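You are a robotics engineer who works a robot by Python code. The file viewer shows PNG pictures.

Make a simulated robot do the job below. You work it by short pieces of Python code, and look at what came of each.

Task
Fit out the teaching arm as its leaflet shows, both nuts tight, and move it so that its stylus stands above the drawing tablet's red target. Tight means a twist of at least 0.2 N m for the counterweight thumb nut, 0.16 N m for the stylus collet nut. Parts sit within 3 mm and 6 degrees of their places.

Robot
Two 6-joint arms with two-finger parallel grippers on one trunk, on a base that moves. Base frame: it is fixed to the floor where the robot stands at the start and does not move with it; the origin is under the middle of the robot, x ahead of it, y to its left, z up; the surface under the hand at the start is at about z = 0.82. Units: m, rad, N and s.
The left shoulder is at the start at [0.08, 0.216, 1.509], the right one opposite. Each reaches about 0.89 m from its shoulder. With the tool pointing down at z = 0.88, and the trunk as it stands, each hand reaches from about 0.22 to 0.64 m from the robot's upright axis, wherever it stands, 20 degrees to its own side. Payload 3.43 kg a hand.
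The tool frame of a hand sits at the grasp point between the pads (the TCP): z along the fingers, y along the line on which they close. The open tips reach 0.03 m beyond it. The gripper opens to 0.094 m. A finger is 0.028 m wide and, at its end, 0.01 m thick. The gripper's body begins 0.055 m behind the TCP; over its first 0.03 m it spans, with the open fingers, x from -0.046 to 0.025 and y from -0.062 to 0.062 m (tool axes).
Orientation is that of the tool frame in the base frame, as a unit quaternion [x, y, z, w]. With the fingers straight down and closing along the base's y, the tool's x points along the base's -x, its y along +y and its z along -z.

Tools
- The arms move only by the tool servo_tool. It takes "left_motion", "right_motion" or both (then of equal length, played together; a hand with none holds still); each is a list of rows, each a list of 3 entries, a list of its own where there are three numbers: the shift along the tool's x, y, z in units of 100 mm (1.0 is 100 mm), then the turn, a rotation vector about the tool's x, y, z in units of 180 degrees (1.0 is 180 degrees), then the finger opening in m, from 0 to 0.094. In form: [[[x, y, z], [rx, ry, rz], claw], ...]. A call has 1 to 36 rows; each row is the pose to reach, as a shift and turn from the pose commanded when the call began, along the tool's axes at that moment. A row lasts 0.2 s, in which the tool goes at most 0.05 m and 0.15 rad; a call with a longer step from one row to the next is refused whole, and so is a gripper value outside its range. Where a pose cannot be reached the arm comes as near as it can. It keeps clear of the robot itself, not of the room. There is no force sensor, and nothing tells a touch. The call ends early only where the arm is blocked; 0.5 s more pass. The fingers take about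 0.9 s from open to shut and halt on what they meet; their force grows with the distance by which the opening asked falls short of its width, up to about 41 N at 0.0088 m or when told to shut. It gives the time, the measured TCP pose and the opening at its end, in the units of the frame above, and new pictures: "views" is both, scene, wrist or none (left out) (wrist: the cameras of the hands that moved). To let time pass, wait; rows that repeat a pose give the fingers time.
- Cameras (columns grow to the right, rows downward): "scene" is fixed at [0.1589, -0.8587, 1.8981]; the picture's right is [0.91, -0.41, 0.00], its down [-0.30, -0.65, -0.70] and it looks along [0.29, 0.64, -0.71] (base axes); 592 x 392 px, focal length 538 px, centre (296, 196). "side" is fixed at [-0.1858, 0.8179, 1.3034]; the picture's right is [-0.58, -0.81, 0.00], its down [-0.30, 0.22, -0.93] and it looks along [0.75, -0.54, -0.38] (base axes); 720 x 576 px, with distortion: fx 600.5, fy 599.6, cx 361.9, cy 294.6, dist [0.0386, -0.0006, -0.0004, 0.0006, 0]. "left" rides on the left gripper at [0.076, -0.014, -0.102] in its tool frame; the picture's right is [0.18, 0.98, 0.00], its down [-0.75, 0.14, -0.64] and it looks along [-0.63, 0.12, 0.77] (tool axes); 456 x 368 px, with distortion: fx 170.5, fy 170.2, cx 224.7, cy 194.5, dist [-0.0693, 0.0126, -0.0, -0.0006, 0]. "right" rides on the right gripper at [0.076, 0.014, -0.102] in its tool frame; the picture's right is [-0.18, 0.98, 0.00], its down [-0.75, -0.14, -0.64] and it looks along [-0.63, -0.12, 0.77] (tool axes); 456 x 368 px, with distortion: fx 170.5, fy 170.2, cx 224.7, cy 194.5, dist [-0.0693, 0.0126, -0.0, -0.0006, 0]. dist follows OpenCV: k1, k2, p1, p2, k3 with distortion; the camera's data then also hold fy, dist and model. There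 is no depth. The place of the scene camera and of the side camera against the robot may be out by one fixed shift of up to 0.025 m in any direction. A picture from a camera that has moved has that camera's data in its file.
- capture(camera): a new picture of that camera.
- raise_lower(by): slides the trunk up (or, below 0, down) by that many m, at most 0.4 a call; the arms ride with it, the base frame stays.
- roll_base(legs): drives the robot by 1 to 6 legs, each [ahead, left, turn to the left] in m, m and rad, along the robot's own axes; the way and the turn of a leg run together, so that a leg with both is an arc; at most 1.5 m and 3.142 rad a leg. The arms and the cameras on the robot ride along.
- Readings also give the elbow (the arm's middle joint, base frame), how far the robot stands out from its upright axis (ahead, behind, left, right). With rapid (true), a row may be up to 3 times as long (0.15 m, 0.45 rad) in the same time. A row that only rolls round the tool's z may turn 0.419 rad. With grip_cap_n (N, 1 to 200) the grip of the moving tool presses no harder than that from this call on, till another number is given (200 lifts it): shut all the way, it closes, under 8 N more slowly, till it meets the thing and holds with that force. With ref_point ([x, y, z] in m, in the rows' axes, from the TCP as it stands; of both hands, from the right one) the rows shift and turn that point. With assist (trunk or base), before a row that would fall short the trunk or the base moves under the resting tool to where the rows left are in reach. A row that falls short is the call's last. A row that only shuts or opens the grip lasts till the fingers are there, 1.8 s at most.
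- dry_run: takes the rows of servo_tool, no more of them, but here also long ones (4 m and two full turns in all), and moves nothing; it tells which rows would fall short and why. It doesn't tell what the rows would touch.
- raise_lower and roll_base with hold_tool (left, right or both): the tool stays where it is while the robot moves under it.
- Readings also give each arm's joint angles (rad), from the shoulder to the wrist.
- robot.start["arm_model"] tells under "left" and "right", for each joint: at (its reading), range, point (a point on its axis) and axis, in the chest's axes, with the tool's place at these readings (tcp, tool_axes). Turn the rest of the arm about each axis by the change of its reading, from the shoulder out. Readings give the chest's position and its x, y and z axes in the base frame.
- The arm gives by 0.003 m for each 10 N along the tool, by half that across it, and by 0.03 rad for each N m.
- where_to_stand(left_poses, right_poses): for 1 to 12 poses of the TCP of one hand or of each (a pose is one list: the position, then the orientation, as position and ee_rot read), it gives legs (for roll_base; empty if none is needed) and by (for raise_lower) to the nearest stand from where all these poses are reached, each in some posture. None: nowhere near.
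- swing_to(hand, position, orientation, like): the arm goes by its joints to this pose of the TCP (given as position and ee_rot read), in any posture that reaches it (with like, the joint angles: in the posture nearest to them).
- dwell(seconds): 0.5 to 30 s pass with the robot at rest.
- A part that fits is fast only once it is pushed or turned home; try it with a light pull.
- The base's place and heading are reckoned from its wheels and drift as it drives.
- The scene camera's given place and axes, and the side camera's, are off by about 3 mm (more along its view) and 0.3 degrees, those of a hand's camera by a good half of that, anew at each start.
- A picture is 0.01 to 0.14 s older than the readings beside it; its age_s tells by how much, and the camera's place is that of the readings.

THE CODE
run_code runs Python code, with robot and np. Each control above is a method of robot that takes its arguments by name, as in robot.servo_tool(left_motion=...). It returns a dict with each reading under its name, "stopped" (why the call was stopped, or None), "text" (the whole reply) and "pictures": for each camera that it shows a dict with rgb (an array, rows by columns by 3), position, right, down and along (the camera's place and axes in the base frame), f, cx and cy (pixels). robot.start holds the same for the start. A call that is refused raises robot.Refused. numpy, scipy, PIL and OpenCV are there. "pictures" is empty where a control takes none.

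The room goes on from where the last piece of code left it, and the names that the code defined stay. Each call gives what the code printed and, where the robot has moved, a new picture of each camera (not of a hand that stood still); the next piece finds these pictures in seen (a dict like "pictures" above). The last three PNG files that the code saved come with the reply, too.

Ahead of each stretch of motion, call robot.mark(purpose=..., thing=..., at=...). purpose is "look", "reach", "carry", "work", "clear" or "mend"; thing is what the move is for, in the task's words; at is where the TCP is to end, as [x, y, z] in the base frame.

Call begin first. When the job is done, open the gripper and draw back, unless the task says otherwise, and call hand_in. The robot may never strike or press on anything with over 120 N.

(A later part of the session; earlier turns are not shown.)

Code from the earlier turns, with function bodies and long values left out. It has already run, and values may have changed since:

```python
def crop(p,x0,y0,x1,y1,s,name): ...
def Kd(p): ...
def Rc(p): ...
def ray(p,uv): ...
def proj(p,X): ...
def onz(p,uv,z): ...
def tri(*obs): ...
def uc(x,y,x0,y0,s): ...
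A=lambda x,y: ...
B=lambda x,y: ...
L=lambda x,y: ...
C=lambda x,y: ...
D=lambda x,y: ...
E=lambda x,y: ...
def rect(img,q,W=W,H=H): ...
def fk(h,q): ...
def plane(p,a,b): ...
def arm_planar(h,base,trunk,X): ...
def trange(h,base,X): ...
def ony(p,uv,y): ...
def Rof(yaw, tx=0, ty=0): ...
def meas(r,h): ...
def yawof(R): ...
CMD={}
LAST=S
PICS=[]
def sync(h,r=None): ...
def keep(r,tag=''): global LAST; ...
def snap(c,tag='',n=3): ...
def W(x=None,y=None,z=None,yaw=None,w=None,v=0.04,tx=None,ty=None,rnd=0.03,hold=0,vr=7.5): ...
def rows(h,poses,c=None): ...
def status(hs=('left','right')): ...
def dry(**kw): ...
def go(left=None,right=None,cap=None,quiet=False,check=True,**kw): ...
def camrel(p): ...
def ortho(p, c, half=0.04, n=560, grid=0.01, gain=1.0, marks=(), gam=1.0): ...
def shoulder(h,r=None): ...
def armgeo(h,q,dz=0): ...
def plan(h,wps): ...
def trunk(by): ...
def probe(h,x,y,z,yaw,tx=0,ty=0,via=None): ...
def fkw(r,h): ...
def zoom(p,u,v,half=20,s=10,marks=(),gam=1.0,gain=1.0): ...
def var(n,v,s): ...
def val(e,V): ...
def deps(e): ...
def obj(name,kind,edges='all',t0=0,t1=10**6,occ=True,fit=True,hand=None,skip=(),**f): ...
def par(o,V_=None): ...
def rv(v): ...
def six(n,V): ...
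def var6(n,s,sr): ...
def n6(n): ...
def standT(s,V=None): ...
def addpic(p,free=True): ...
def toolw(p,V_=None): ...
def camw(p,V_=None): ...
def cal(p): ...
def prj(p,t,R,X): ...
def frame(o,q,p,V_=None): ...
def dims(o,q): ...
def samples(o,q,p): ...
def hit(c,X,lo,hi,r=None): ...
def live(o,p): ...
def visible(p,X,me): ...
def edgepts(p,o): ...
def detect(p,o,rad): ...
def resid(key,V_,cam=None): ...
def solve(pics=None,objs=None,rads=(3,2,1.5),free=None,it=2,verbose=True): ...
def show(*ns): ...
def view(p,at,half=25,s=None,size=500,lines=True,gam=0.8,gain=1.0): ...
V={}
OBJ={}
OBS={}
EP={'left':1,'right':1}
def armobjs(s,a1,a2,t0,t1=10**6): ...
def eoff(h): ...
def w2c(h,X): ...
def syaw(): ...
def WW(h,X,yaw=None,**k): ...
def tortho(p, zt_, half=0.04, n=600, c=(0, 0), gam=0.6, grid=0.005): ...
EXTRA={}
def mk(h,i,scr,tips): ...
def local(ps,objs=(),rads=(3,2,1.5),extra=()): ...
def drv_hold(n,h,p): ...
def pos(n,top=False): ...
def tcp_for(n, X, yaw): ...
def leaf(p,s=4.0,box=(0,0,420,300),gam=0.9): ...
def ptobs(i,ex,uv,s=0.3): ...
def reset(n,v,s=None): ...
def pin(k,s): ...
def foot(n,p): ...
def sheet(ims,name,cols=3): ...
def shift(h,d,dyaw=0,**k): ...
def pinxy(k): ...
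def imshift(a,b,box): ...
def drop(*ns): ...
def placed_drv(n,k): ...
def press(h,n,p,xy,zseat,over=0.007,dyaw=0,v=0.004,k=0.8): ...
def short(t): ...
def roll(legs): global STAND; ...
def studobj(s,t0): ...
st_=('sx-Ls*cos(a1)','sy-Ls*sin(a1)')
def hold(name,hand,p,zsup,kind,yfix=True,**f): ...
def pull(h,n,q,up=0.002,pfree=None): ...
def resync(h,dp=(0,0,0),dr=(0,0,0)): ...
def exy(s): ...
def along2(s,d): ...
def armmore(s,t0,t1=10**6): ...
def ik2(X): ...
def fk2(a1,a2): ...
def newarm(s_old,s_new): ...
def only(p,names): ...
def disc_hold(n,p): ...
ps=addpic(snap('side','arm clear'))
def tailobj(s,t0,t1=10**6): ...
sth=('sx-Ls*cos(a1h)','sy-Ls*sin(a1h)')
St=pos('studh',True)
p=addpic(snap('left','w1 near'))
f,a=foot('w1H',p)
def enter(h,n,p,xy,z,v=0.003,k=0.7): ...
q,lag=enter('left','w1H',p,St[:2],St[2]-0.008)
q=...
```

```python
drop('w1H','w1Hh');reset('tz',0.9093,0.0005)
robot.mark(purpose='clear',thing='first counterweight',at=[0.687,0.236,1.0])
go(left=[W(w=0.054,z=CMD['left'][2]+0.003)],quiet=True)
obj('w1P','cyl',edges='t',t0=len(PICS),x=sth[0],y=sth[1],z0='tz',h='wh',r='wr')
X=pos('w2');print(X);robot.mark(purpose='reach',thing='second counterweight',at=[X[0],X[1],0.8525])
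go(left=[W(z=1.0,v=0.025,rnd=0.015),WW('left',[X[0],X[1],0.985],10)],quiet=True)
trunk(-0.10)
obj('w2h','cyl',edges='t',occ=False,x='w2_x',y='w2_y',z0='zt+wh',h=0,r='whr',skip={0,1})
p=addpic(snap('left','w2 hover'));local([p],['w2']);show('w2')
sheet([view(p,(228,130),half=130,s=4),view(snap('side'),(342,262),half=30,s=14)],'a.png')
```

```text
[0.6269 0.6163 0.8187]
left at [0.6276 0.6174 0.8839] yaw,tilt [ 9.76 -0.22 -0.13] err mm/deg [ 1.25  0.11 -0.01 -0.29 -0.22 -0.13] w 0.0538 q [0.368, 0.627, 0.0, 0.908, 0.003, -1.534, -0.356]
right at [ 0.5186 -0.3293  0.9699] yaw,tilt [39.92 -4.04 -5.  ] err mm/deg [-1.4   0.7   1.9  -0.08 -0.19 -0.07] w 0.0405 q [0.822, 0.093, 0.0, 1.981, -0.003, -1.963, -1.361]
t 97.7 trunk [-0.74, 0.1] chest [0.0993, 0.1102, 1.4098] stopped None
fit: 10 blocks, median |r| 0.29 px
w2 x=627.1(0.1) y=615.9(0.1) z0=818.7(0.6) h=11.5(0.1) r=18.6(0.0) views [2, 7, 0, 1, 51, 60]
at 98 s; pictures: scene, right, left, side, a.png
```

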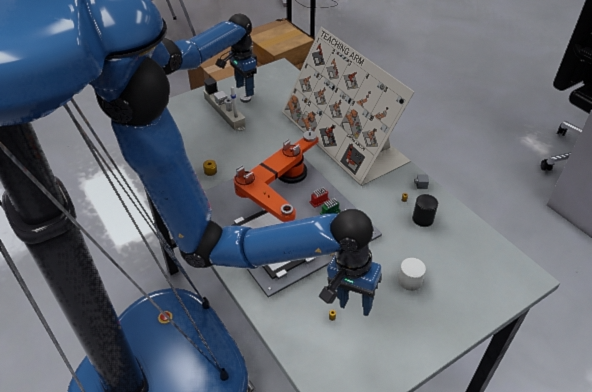

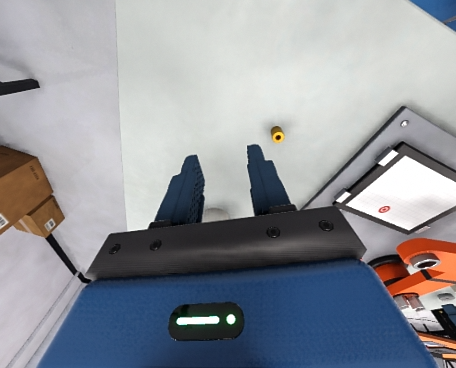

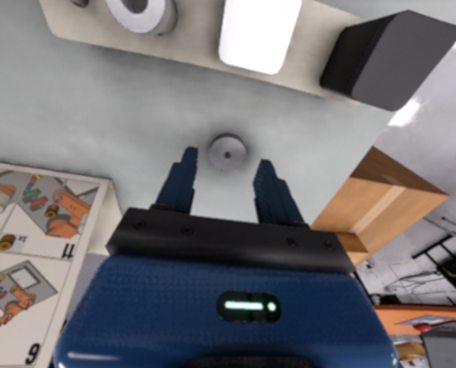

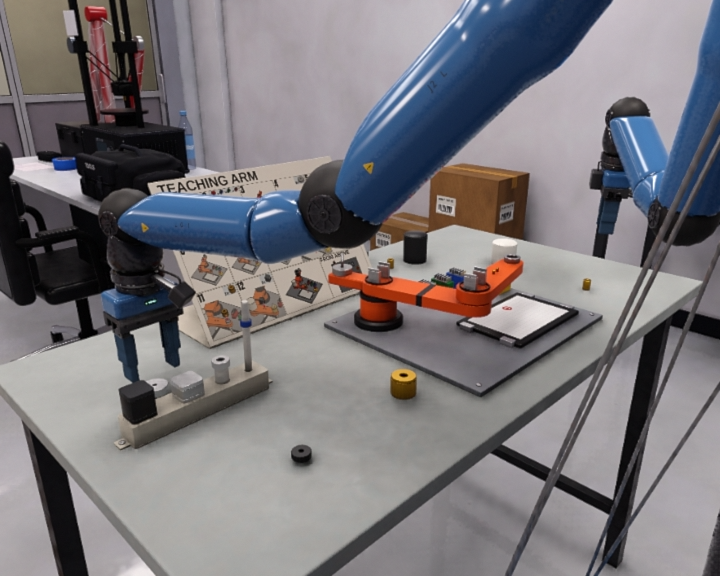

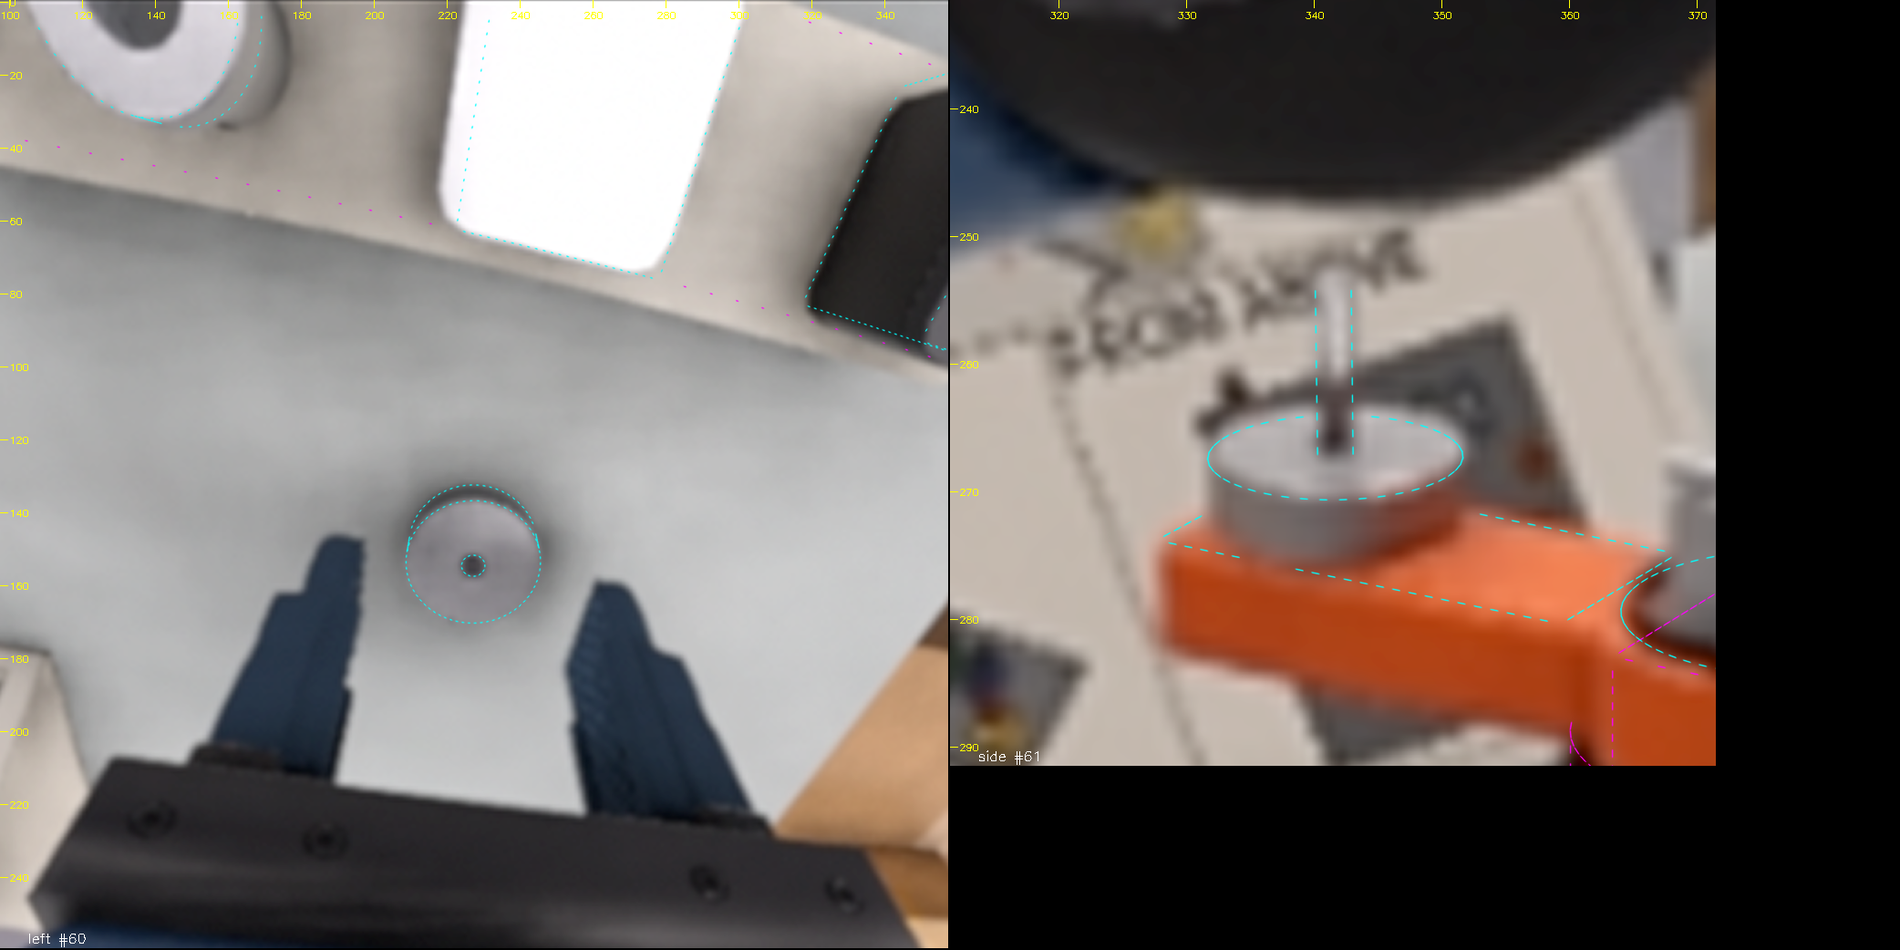

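```python
resync('left',(0.0005,0.0005,0),(-0.25,-0.3,-0.12))
X=pos('w2')
go(left=[WW('left',[X[0],X[1],0.8525],10,v=0.012)],quiet=True)
go(left=[W(w=0)])
p0=addpic(snap('left','w2 shut'),free=False);disc_hold('w2',p0)
St=pos('studh',True);X=tcp_for('w2H',St+[0,0,0.005],60)
robot.mark(purpose='carry',thing='second counterweight',at=[X[0],X[1],0.955])
go(left=[W(z=0.93,v=0.03,rnd=0.04),W(0.66,0.48,1.01,30,rnd=0.06),WW('left',X+[0,0,0.022],60,v=0.035,rnd=0.012),WW('left',X,60,v=0.01)])
p=addpic(snap('left','w2 near'));solve(pics=[p['id']],free=lambda n:n in n6('p%d'%p['id'])+['w2H_x','w2H_y']+['Eleft%d%s'%(EP['left'],a) for a in 'xyz'])
f,a=foot('w2H',p);print(f,(St[:2]-f[:2])*1000)
sheet([view(p,(240,140),half=60,s=7),view(snap('side'),(342,252),half=30,s=14)],'a.png')
```

```text
left at [0.6277 0.6164 0.8519] yaw,tilt [ 9.87 -0.01  0.11] err mm/deg [ 1.26 -0.57 -0.66 -0.17 -0.01  0.11] w 0.0347 q [0.365, 0.661, 0.0, 0.745, -0.002, -1.41, -0.353]
t 100.0 trunk [-0.74, 0.1] chest [0.0998, 0.1103, 1.4097] stopped None
fit: 6 blocks, median |r| 0.26 px
w2H z0=-33.4(0.2) r=18.6(0.0) h=11.5(0.1) x=1.1(0.2) y=0.2(0.1) views [62]
left at [0.6871 0.2346 0.9861] yaw,tilt [60.26  0.24  0.27] err mm/deg [ 1.06 -1.75 -1.    0.21  0.24  0.27] w 0.0347 q [-0.346, 0.611, 0.0, 1.255, -0.003, -1.871, 1.236]
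t 103.7 trunk [-0.74, 0.1] chest [0.0998, 0.1106, 1.4097] stopped None
fit: 11 blocks, median |r| 0.28 px
[0.6876 0.2351 0.9524] [-0.8372  1.1538]
at 104 s; pictures: scene, left, side, a.png
```

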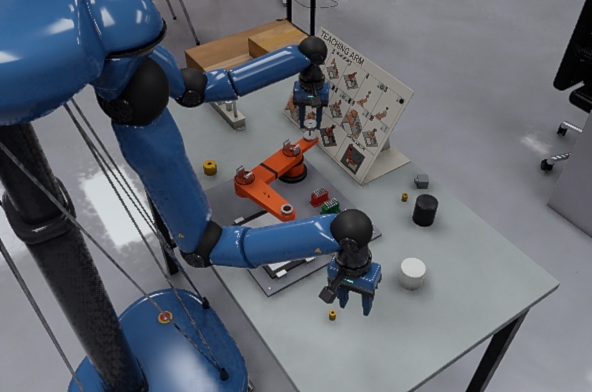

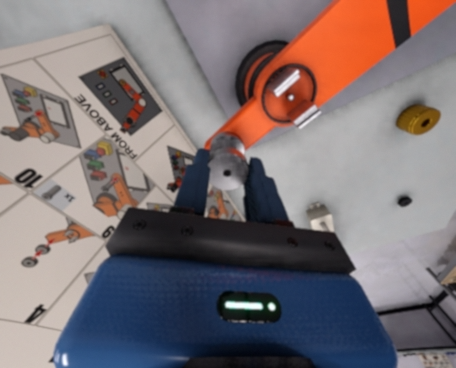

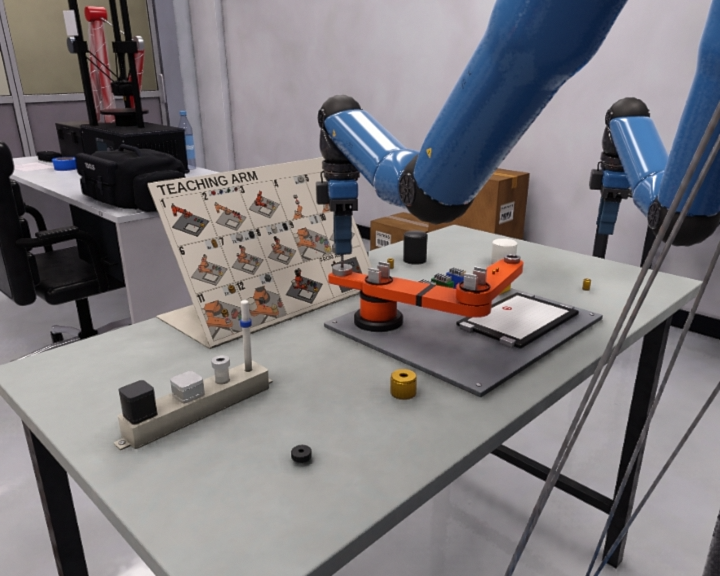

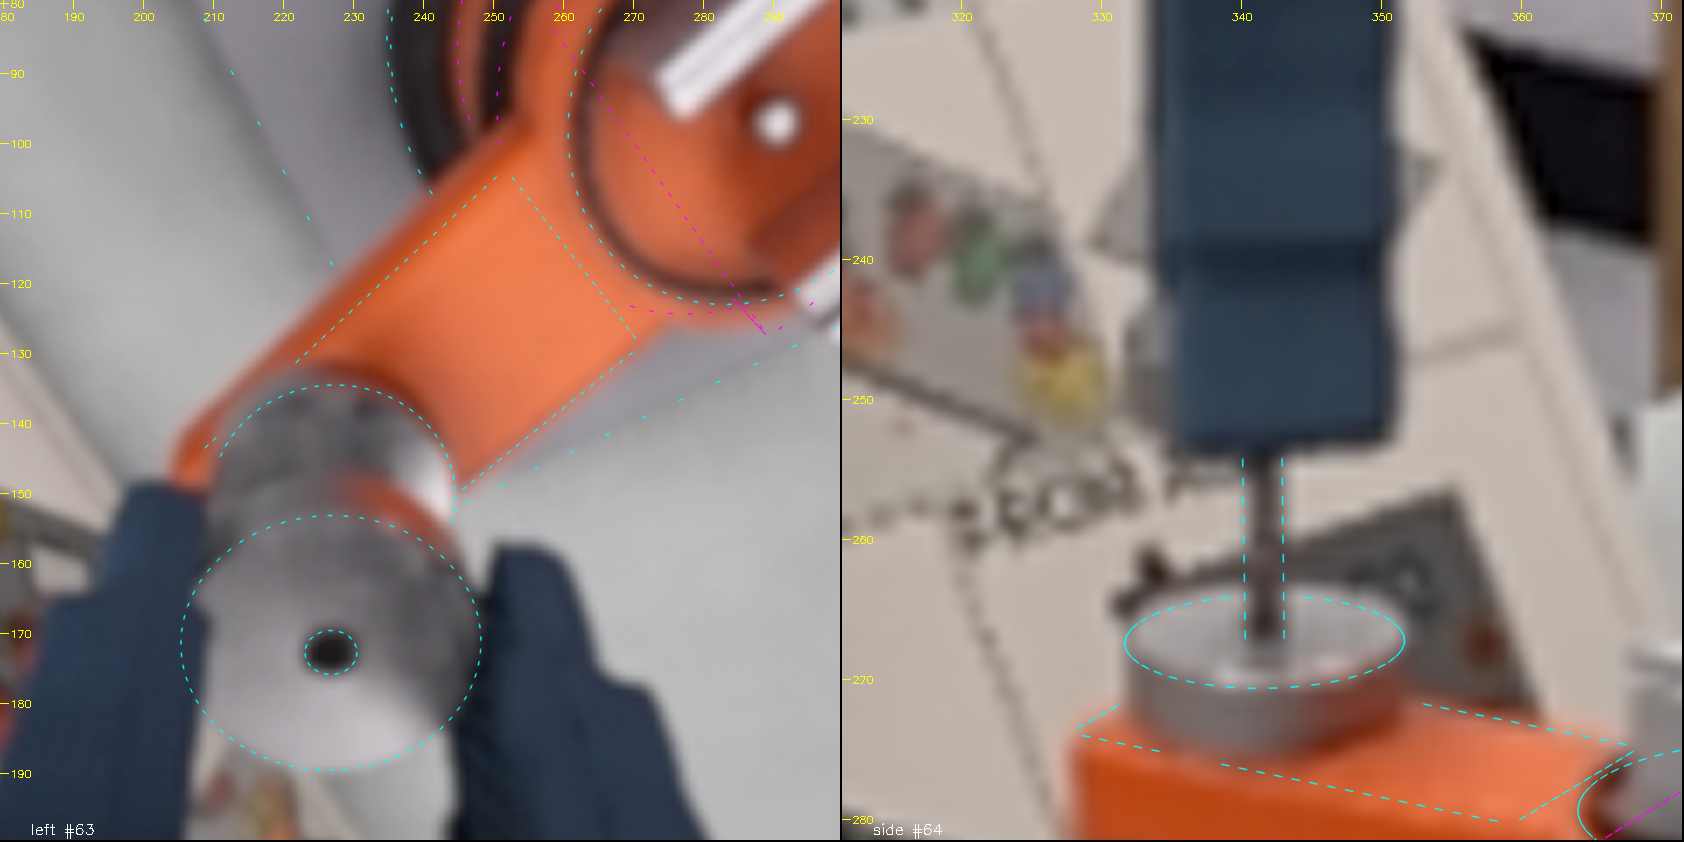

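```python
def enter(h,n,p,xy,z,v=0.003,k=0.9,dz0=0.002):
    f,a=foot(n,p);d=(np.array(xy)-f[:2])*k
    w=[shift(h,[*d,-dz0],v=0.0013,rnd=0)] if np.linalg.norm(d)>0.0004 else []
    go(**{h:w+[shift(h,[*d,z-f[2]],v=v)]},quiet=True)
    q=addpic(snap(h,n+' enter'),free=False);local([q]);f,a=foot(n,q);print('entered foot',f,'off',(np.array(xy)-f[:2])*1000,'lag mm %.1f'%((f[2]-z)*1000));return q,f[2]-z
robot.mark(purpose='work',thing='second counterweight onto the stud',at=[0.687,0.236,0.955])
Sx=np.array([0.6870,0.2363])
q,lag=enter('left','w2H',p,Sx,St[2]-0.008)
if lag<0.0015:
    q=press('left','w2H',q,Sx,0.922,over=0.003,v=0.007,k=0)
sheet([view(q,(240,140),half=60,s=7),view(snap('side'),(342,262),half=30,s=14),view(1,'thumb',half=20,s=20,lines=False,gam=0.5)],'a.png')
```

```text
fit: 9 blocks, median |r| 0.29 px
entered foot [0.6876 0.2363 0.9411] off [-0.5605  0.0345] lag mm 0.5
left at [0.6856 0.2364 0.9555] yaw,tilt [60.26  0.1   0.06] err mm/deg [ 0.06 -0.99  2.31  0.21  0.1   0.06] w 0.0347 q [-0.342, 0.593, 0.0, 1.189, 0.0, -1.784, 1.232]
t 106.7 trunk [-0.74, 0.1] chest [0.0977, 0.1103, 1.4087] stopped None
fit: 9 blocks, median |r| 0.33 px
pressed foot [0.6871 0.236  0.9224] 60.2 off [-0.0931  0.2991] above seat 0.4
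at 107 s; pictures: scene, left, side, a.png
```

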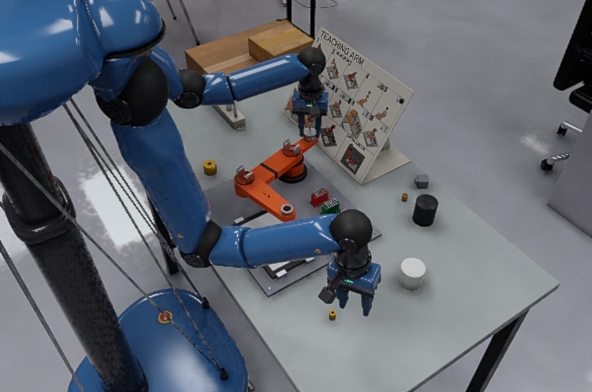

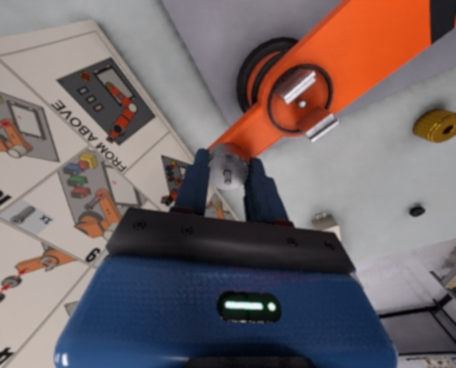

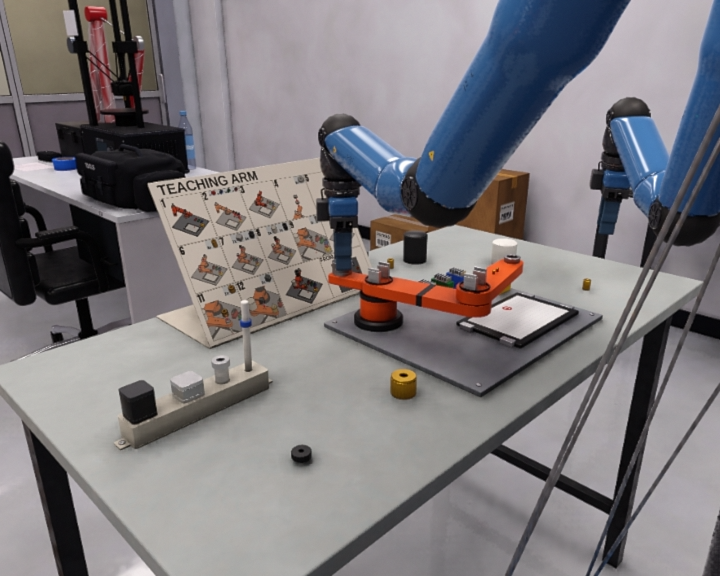

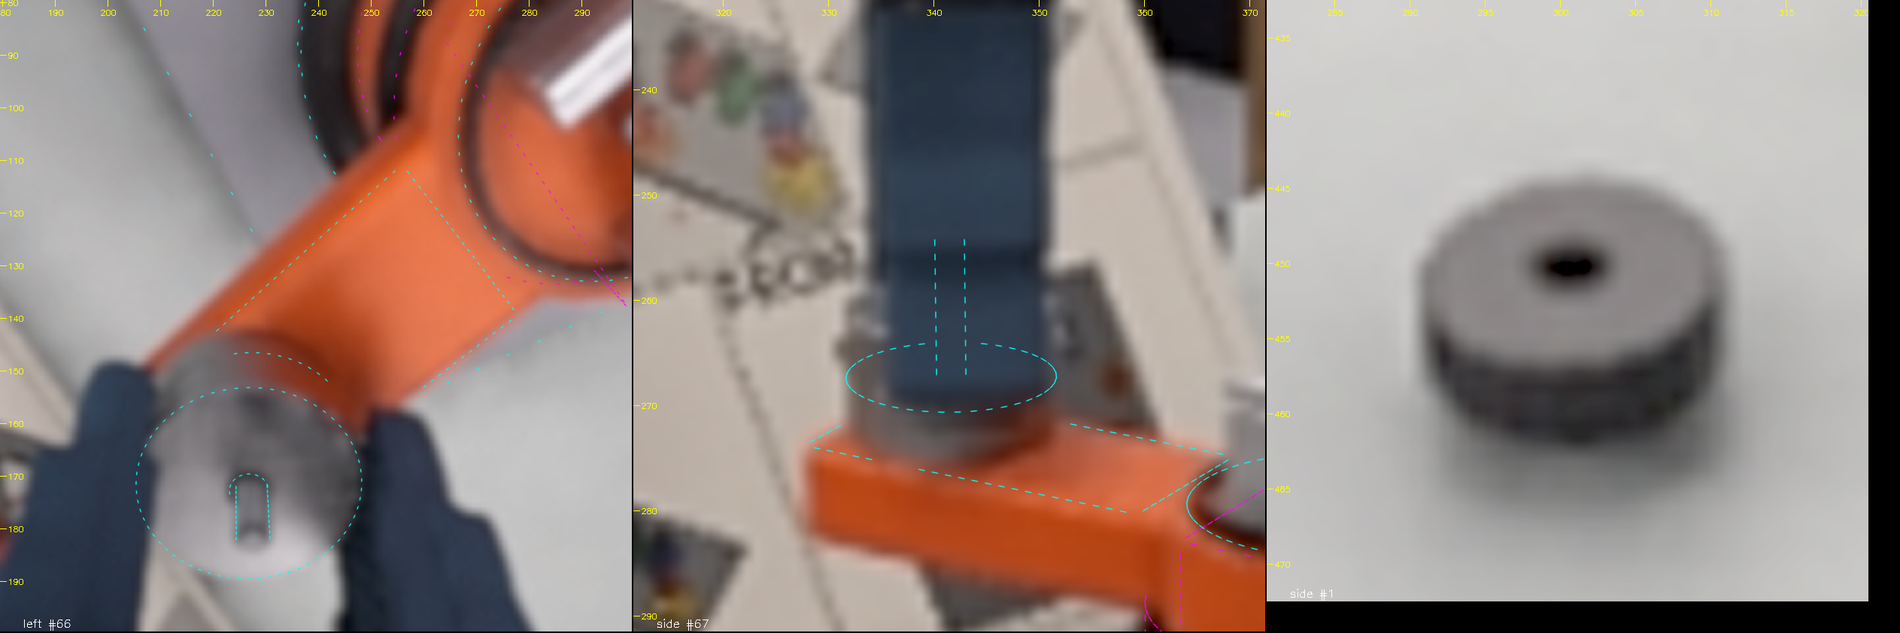

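```python
drop('w2H','w2Hh','w1P');reset('wh',0.012,0.0003)
robot.mark(purpose='clear',thing='second counterweight',at=[0.687,0.236,0.995])
go(left=[W(w=0.054,z=CMD['left'][2]+0.002)],quiet=True)
obj('w2P','cyl',edges='t',t0=len(PICS),x=sth[0],y=sth[1],z0='tz',h='2*wh',r='wr')
resync('left',(0,-0.0008,0),(0.1,0.1,0.1))
X=pos('thumb');robot.mark(purpose='reach',thing='counterweight thumb nut',at=[X[0],X[1],0.8535])
go(left=[W(z=0.995,v=0.025,rnd=0.015),W(0.50,0.36,0.975,105,rnd=0.06),WW('left',[X[0],X[1],0.905],150,w=0.044,rnd=0.02),WW('left',[X[0],X[1],0.872],150,v=0.02)])
obj('thumbh','cyl',edges='t',occ=False,x='thumb_x',y='thumb_y',z0='thumb_z0+thumb_h',h=0,r=(0.003,0.001),skip={0,1})
p=addpic(snap('left','thumb hover'));local([p]);solve(rads=(2,1.5));show('thumb','thumbh','zt','Hleft')
sheet([view(p,'thumb',half=40,s=8,gam=0.5),view(snap('side'),(342,262),half=30,s=10)],'a.png')
```

```text
left at [0.3562 0.5229 0.871 ] yaw,tilt [149.98  -0.08   0.14] err mm/deg [-0.13 -0.6  -1.04 -0.06 -0.08  0.14] w 0.0444 q [0.564, -0.195, 0.0, 1.976, 0.002, -1.782, 1.892]
t 111.4 trunk [-0.74, 0.1] chest [0.0995, 0.1098, 1.4088] stopped None
fit: 2 blocks, median |r| 0.09 px
fit: 462 blocks, median |r| 0.23 px
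thumb x=356.9(0.2) y=522.7(0.2) z0=824.2(0.4) h=7.7(0.1) r=12.4(0.0) views [54, 55, 57, 58, 63, 65, 66, 68]
thumbh x=356.9(0.2) y=522.7(0.2) z0=831.8 h=0.0 r=3.0(0.3) views [68]
zt 818.78(0.42)
Hleft [ 1.77 -2.85 -1.29] [-0.17  0.08  0.07] sd [0.2 0.1 0.4]
at 111 s; pictures: scene, left, side, a.png
```

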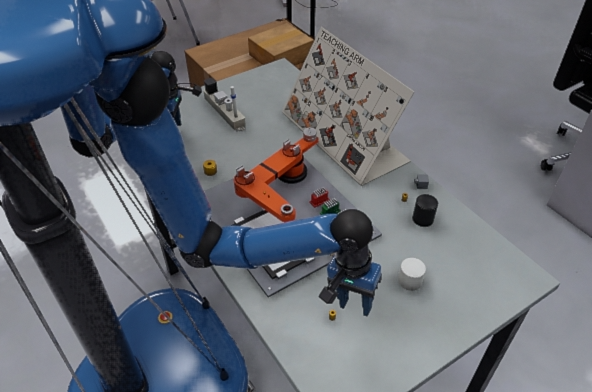

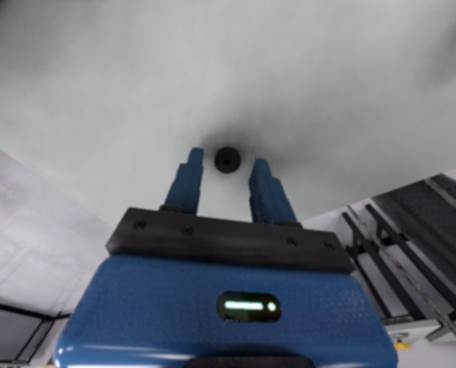

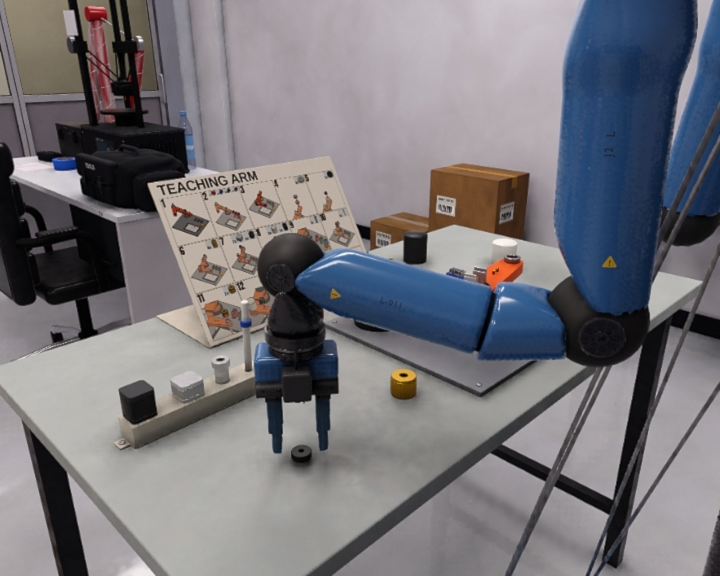

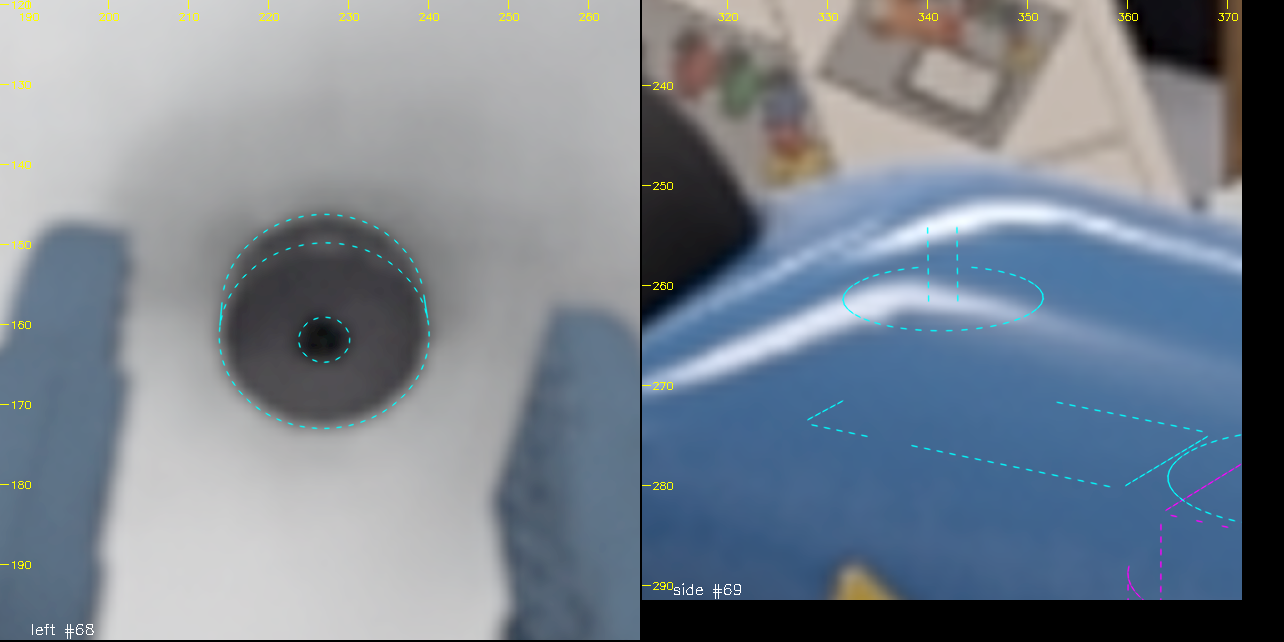

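```python
def toward(h,p,X,**k): return shift(h,np.array(X)-toolw(p)[0],**k)
X=pos('thumb');go(left=[toward('left',p,[X[0],X[1],0.853],v=0.008)],quiet=True)
go(left=[W(w=0)],cap=20)
p0=addpic(snap('left','thumb shut'),free=False)
for n in('thumb','thumbh'):OBJ[n]['t1']=p0['id']
hold('thumbH','left',p0,'thumb_z0','cyl',r='thumb_r',h='thumb_h',edges='tb',yfix=False)
obj('thumbHh','cyl',edges='t',hand='left',occ=False,t0=p0['id'],x='thumbH_x',y='thumbH_y',z0='thumbH_z0+thumb_h',h=0,r='thumbh_r')
local([p0],['thumbH']);show('thumbH')
hub=V['thumb_z0']-V['zt']
St=pos('studh',True);X=tcp_for('thumbH',[*Sx,St[2]+0.005+hub],155)
robot.mark(purpose='carry',thing='counterweight thumb nut',at=[X[0],X[1],0.982])
go(left=[W(z=0.905,v=0.025,rnd=0.03),W(0.50,0.36,0.98,152,rnd=0.06),WW('left',X+[0,0,0.018],155,v=0.035,rnd=0.012),WW('left',X,155,v=0.01)])
p=addpic(snap('left','thumb near'));solve(pics=[p['id']],free=lambda n:n in n6('p%d'%p['id'])+['thumbH_x','thumbH_y']+['Eleft%d%s'%(EP['left'],a) for a in 'xyz'])
f,a=foot('thumbH',p);print(f,(Sx-f[:2])*1000);show('thumbH')
sheet([view(p,(228,160),half=60,s=7,gam=0.6),view(snap('side'),(342,252),half=30,s=14)],'a.png')
```

```text
left at [0.3567 0.5229 0.8528] yaw,tilt [149.98  -0.08   0.14] err mm/deg [ 1.   -0.31 -0.85 -0.06 -0.08  0.14] w 0.025 q [0.562, -0.201, 0.0, 1.922, 0.0, -1.723, 1.894]
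t 113.7 trunk [-0.74, 0.1] chest [0.0995, 0.1098, 1.4088] stopped None
fit: 2 blocks, median |r| 0.20 px
thumbH z0=-28.0(0.6) r=12.4(0.0) h=7.7(0.1) x=0.1(0.5) y=0.2(0.3) views [70]
left at [0.6853 0.2363 0.9874] yaw,tilt [155.04  -0.14  -0.09] err mm/deg [-0.94 -0.99 -0.4   0.   -0.14 -0.09] w 0.025 q [-0.342, 0.606, 0.0, 1.267, 0.0, -1.871, 2.889]
t 117.5 trunk [-0.74, 0.1] chest [0.0991, 0.1102, 1.4088] stopped None
fit: 19 blocks, median |r| 0.37 px
[0.6872 0.2359 0.9586] [-0.1541  0.4335]
thumbH z0=-28.0(0.6) r=12.4(0.0) h=7.7(0.1) x=0.2(0.1) y=0.3(0.2) views [70, 71]
at 117 s; pictures: scene, left, side, a.png
```

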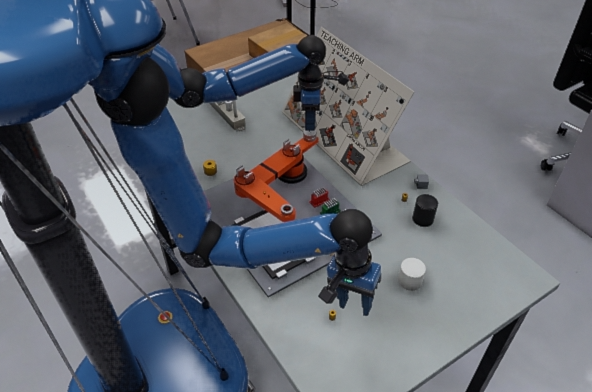

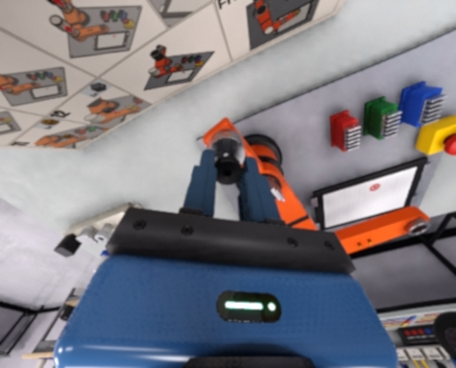

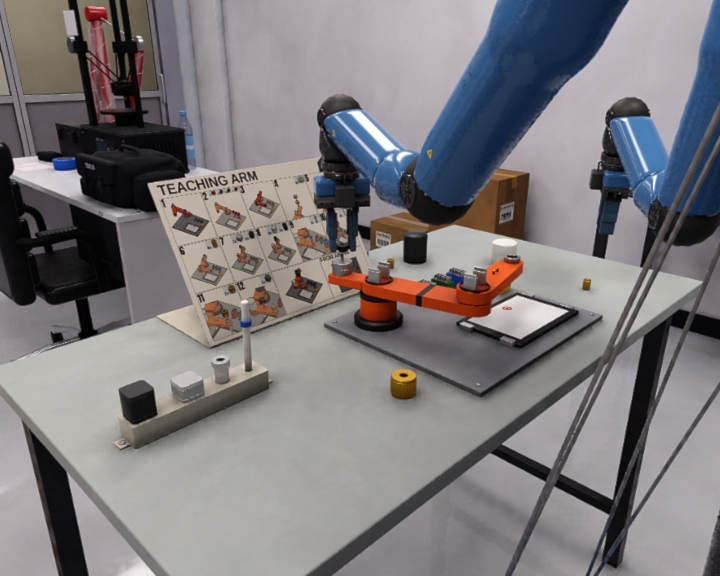

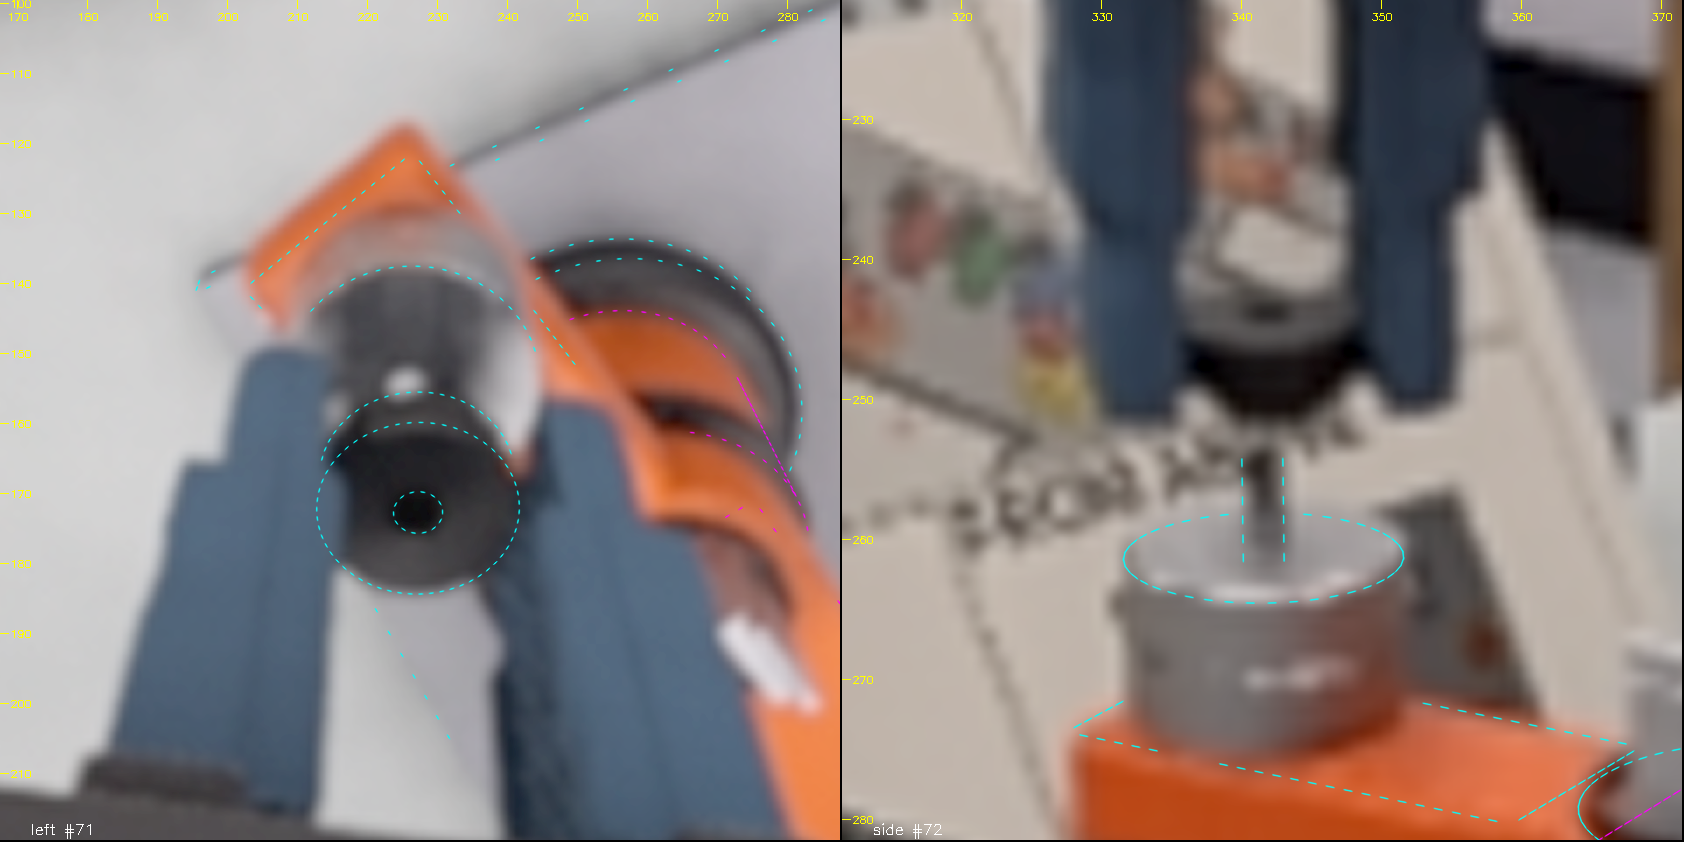

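```python
robot.mark(purpose='work',thing='screw on the counterweight thumb nut',at=[0.687,0.236,0.968])
pfree=p
q,lag=enter('left','thumbH',p,Sx,St[2]+hub-0.004,v=0.002);status(['left'])
print('hub bottom',foot('thumbH',q)[0][2]-hub,'stud top',St[2],'discs top',pos('w2P',True)[2],imshift(p,q,(216,162,240,184)))
sheet([leaf(PICS[pfree['id']],5,(0,100,330,310))],'a.png')
```

```text
fit: 17 blocks, median |r| 0.40 px
entered foot [0.6877 0.236  0.9502] off [-0.7393  0.3225] lag mm 0.1
left at [0.6857 0.2369 0.9798] yaw,tilt [155.04  -0.14  -0.09] err mm/deg [-0.4  -0.78  0.52  0.   -0.14 -0.09] w 0.025 q [-0.34, 0.604, 0.0, 1.248, 0.0, -1.85, 2.885]
t 118.7 trunk [-0.74, 0.1] chest [0.0997, 0.1099, 1.4087] stopped None
hub bottom 0.9447667294725294 stud top 0.9486989504874772 discs top 0.9326616790193406 (array([ 0.3 , -0.13]), 0.981)
at 119 s; pictures: scene, left, side, a.png
```

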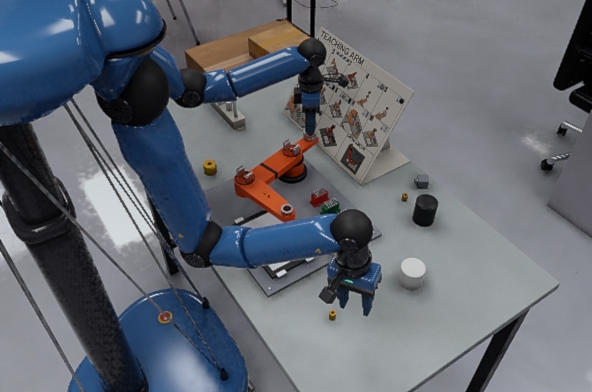

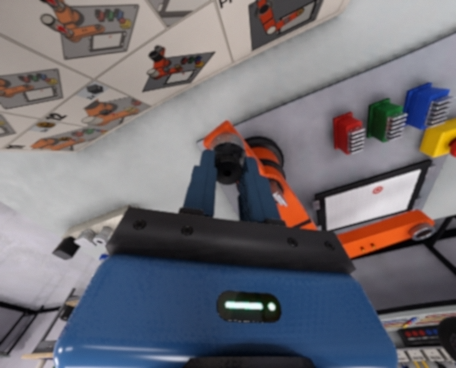

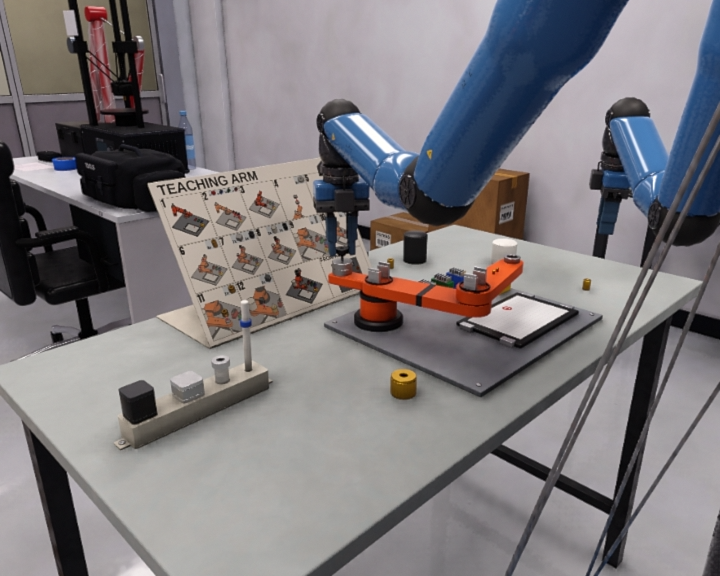

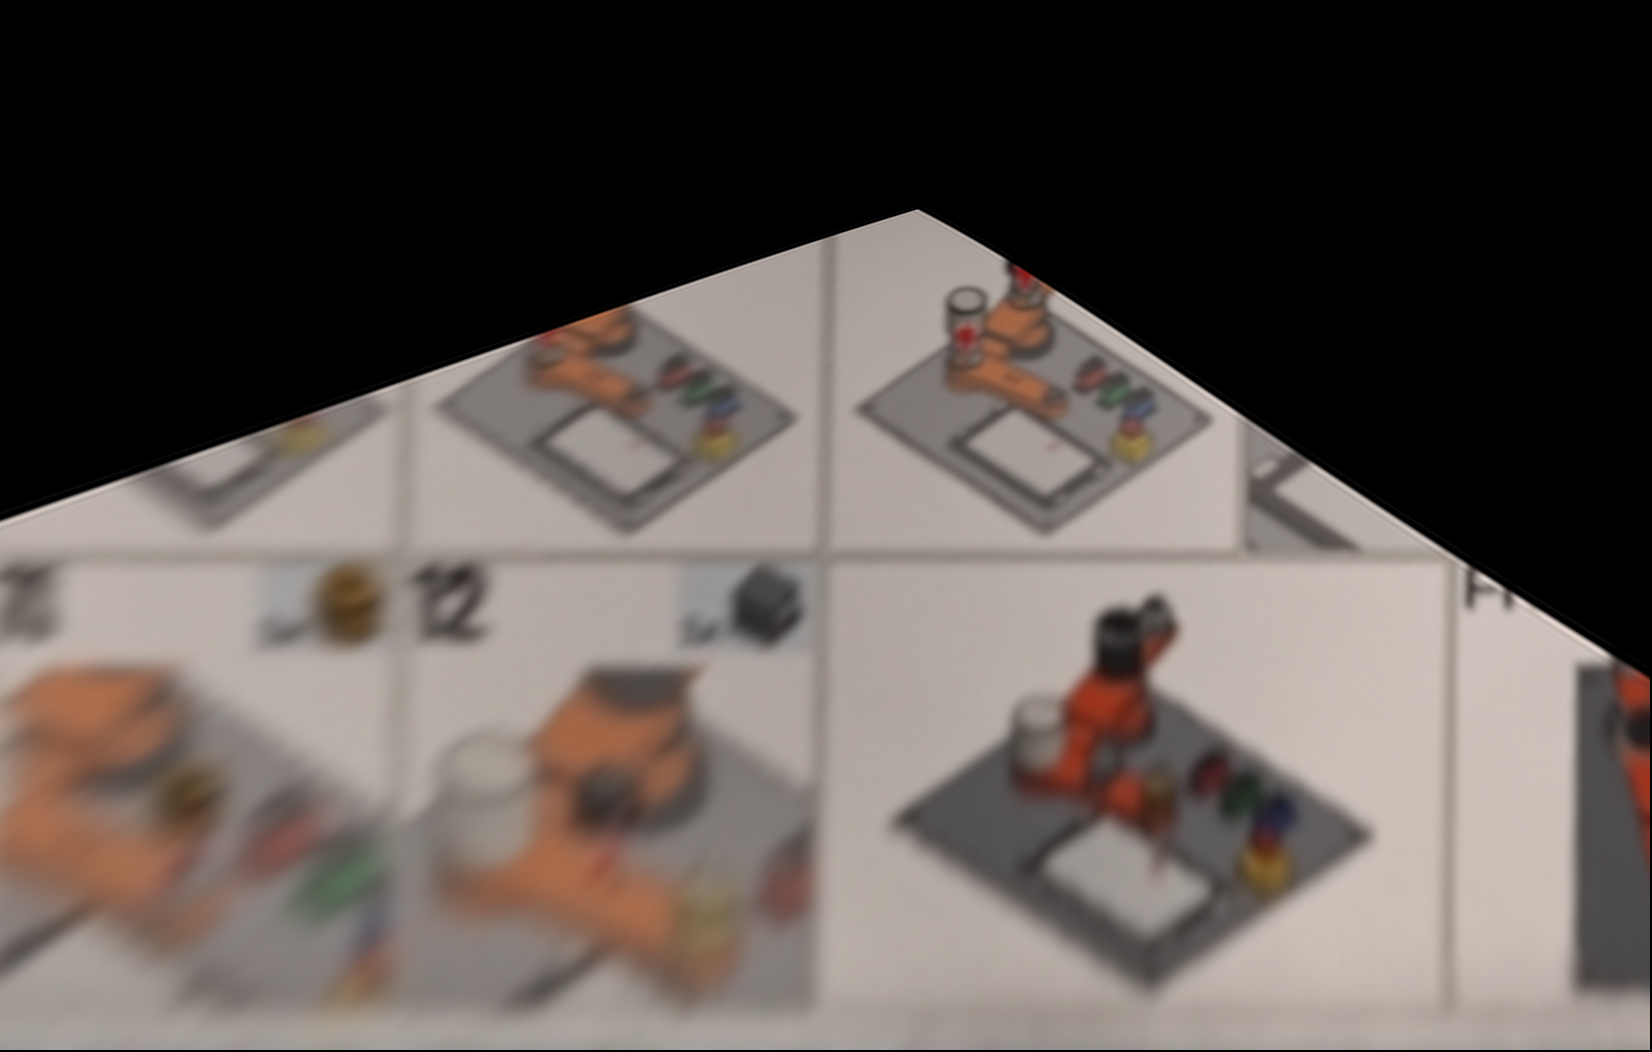

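```python
def zlag(n,q,pfree): return (toolw(q)[0][2]-toolw(pfree)[0][2])-(q['cmd'][2]-pfree['cmd'][2])
for i in range(3):
    go(left=[shift('left',[0,0,-0.0035],v=0.002)],quiet=True)
    q=addpic(snap('left','thumb down'),free=False);local([q]);f,a=foot('thumbH',q);lag=zlag('thumbH',q,pfree)
    print('hub bottom %.4f lag %.1f'%(f[2]-hub,lag*1000),(Sx-f[:2])*1000,imshift(p,q,(216,162,240,184)),LAST['chest position'])
    if lag>0.0008:break
```

```text
fit: 16 blocks, median |r| 0.36 px
hub bottom 0.9400 lag -1.2 [-0.7427  0.4408] (array([-0.08,  0.11]), 0.91) [0.0995, 0.1098, 1.4087]
fit: 16 blocks, median |r| 0.36 px
hub bottom 0.9381 lag 0.4 [-0.4699  0.1803] (array([-0.03,  0.84]), 0.806) [0.0991, 0.1098, 1.4088]
fit: 16 blocks, median |r| 0.38 px
hub bottom 0.9380 lag 3.8 [-0.4055  0.2379] (array([-0.04,  0.59]), 0.833) [0.0988, 0.1105, 1.4094]
at 121 s; pictures: scene, left, side
```

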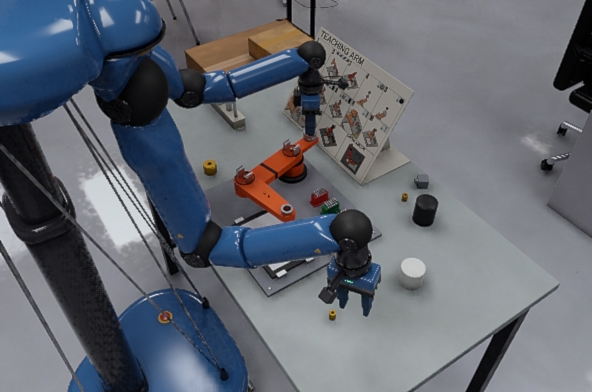

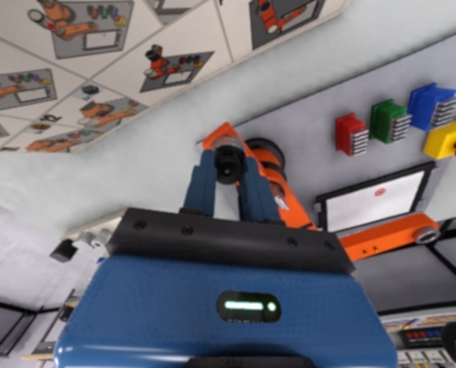

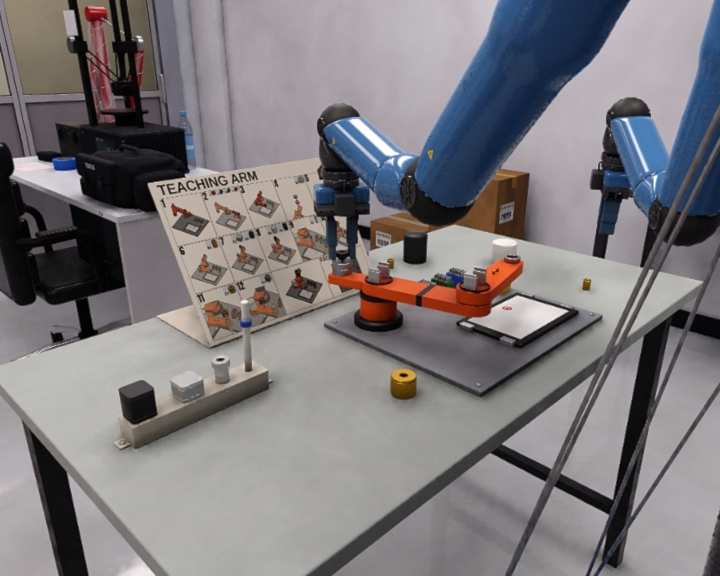

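```python
def turn(h,n,d,dz=0,vr=18,cap=None,pf=None,quiet=False):
    go(**{h:[shift(h,[0,0,dz],d,vr=vr)]},quiet=True,cap=cap)
    q=addpic(snap(h,n+' turn'),free=False);local([q]);t,R=toolw(q);y=yawof(R)
    e=(y[0]-syaw()-CMD[h][3]+180)%360-180
    print('yaw cmd %.1f  lag deg %.2f  tilt'%(CMD[h][3],e),y[1:].round(2),'tcp',t,'zlag %.1f'%(zlag(n,q,pf or pfree)*1000),'w',LAST[h+'_width'],'q7',LAST[h+'_joint angles'][6]);return q
print(toolw(q)[0],yawof(toolw(q)[1]))
q=turn('left','thumbH',-160)
sheet([view(q,(228,160),half=50,s=7,gam=0.6),view(snap('side'),(342,258),half=25,s=14)],'a.png')
```

```text
[0.6877 0.2363 0.9714] [154.9434  -0.0248  -0.0408]
fit: 14 blocks, median |r| 0.23 px
yaw cmd -5.0  lag deg 0.34  tilt [-0.31 -0.24] tcp [0.6857 0.2367 0.9724] zlag 4.8 w 0.025 q7 0.096
at 123 s; pictures: scene, left, side, a.png
```

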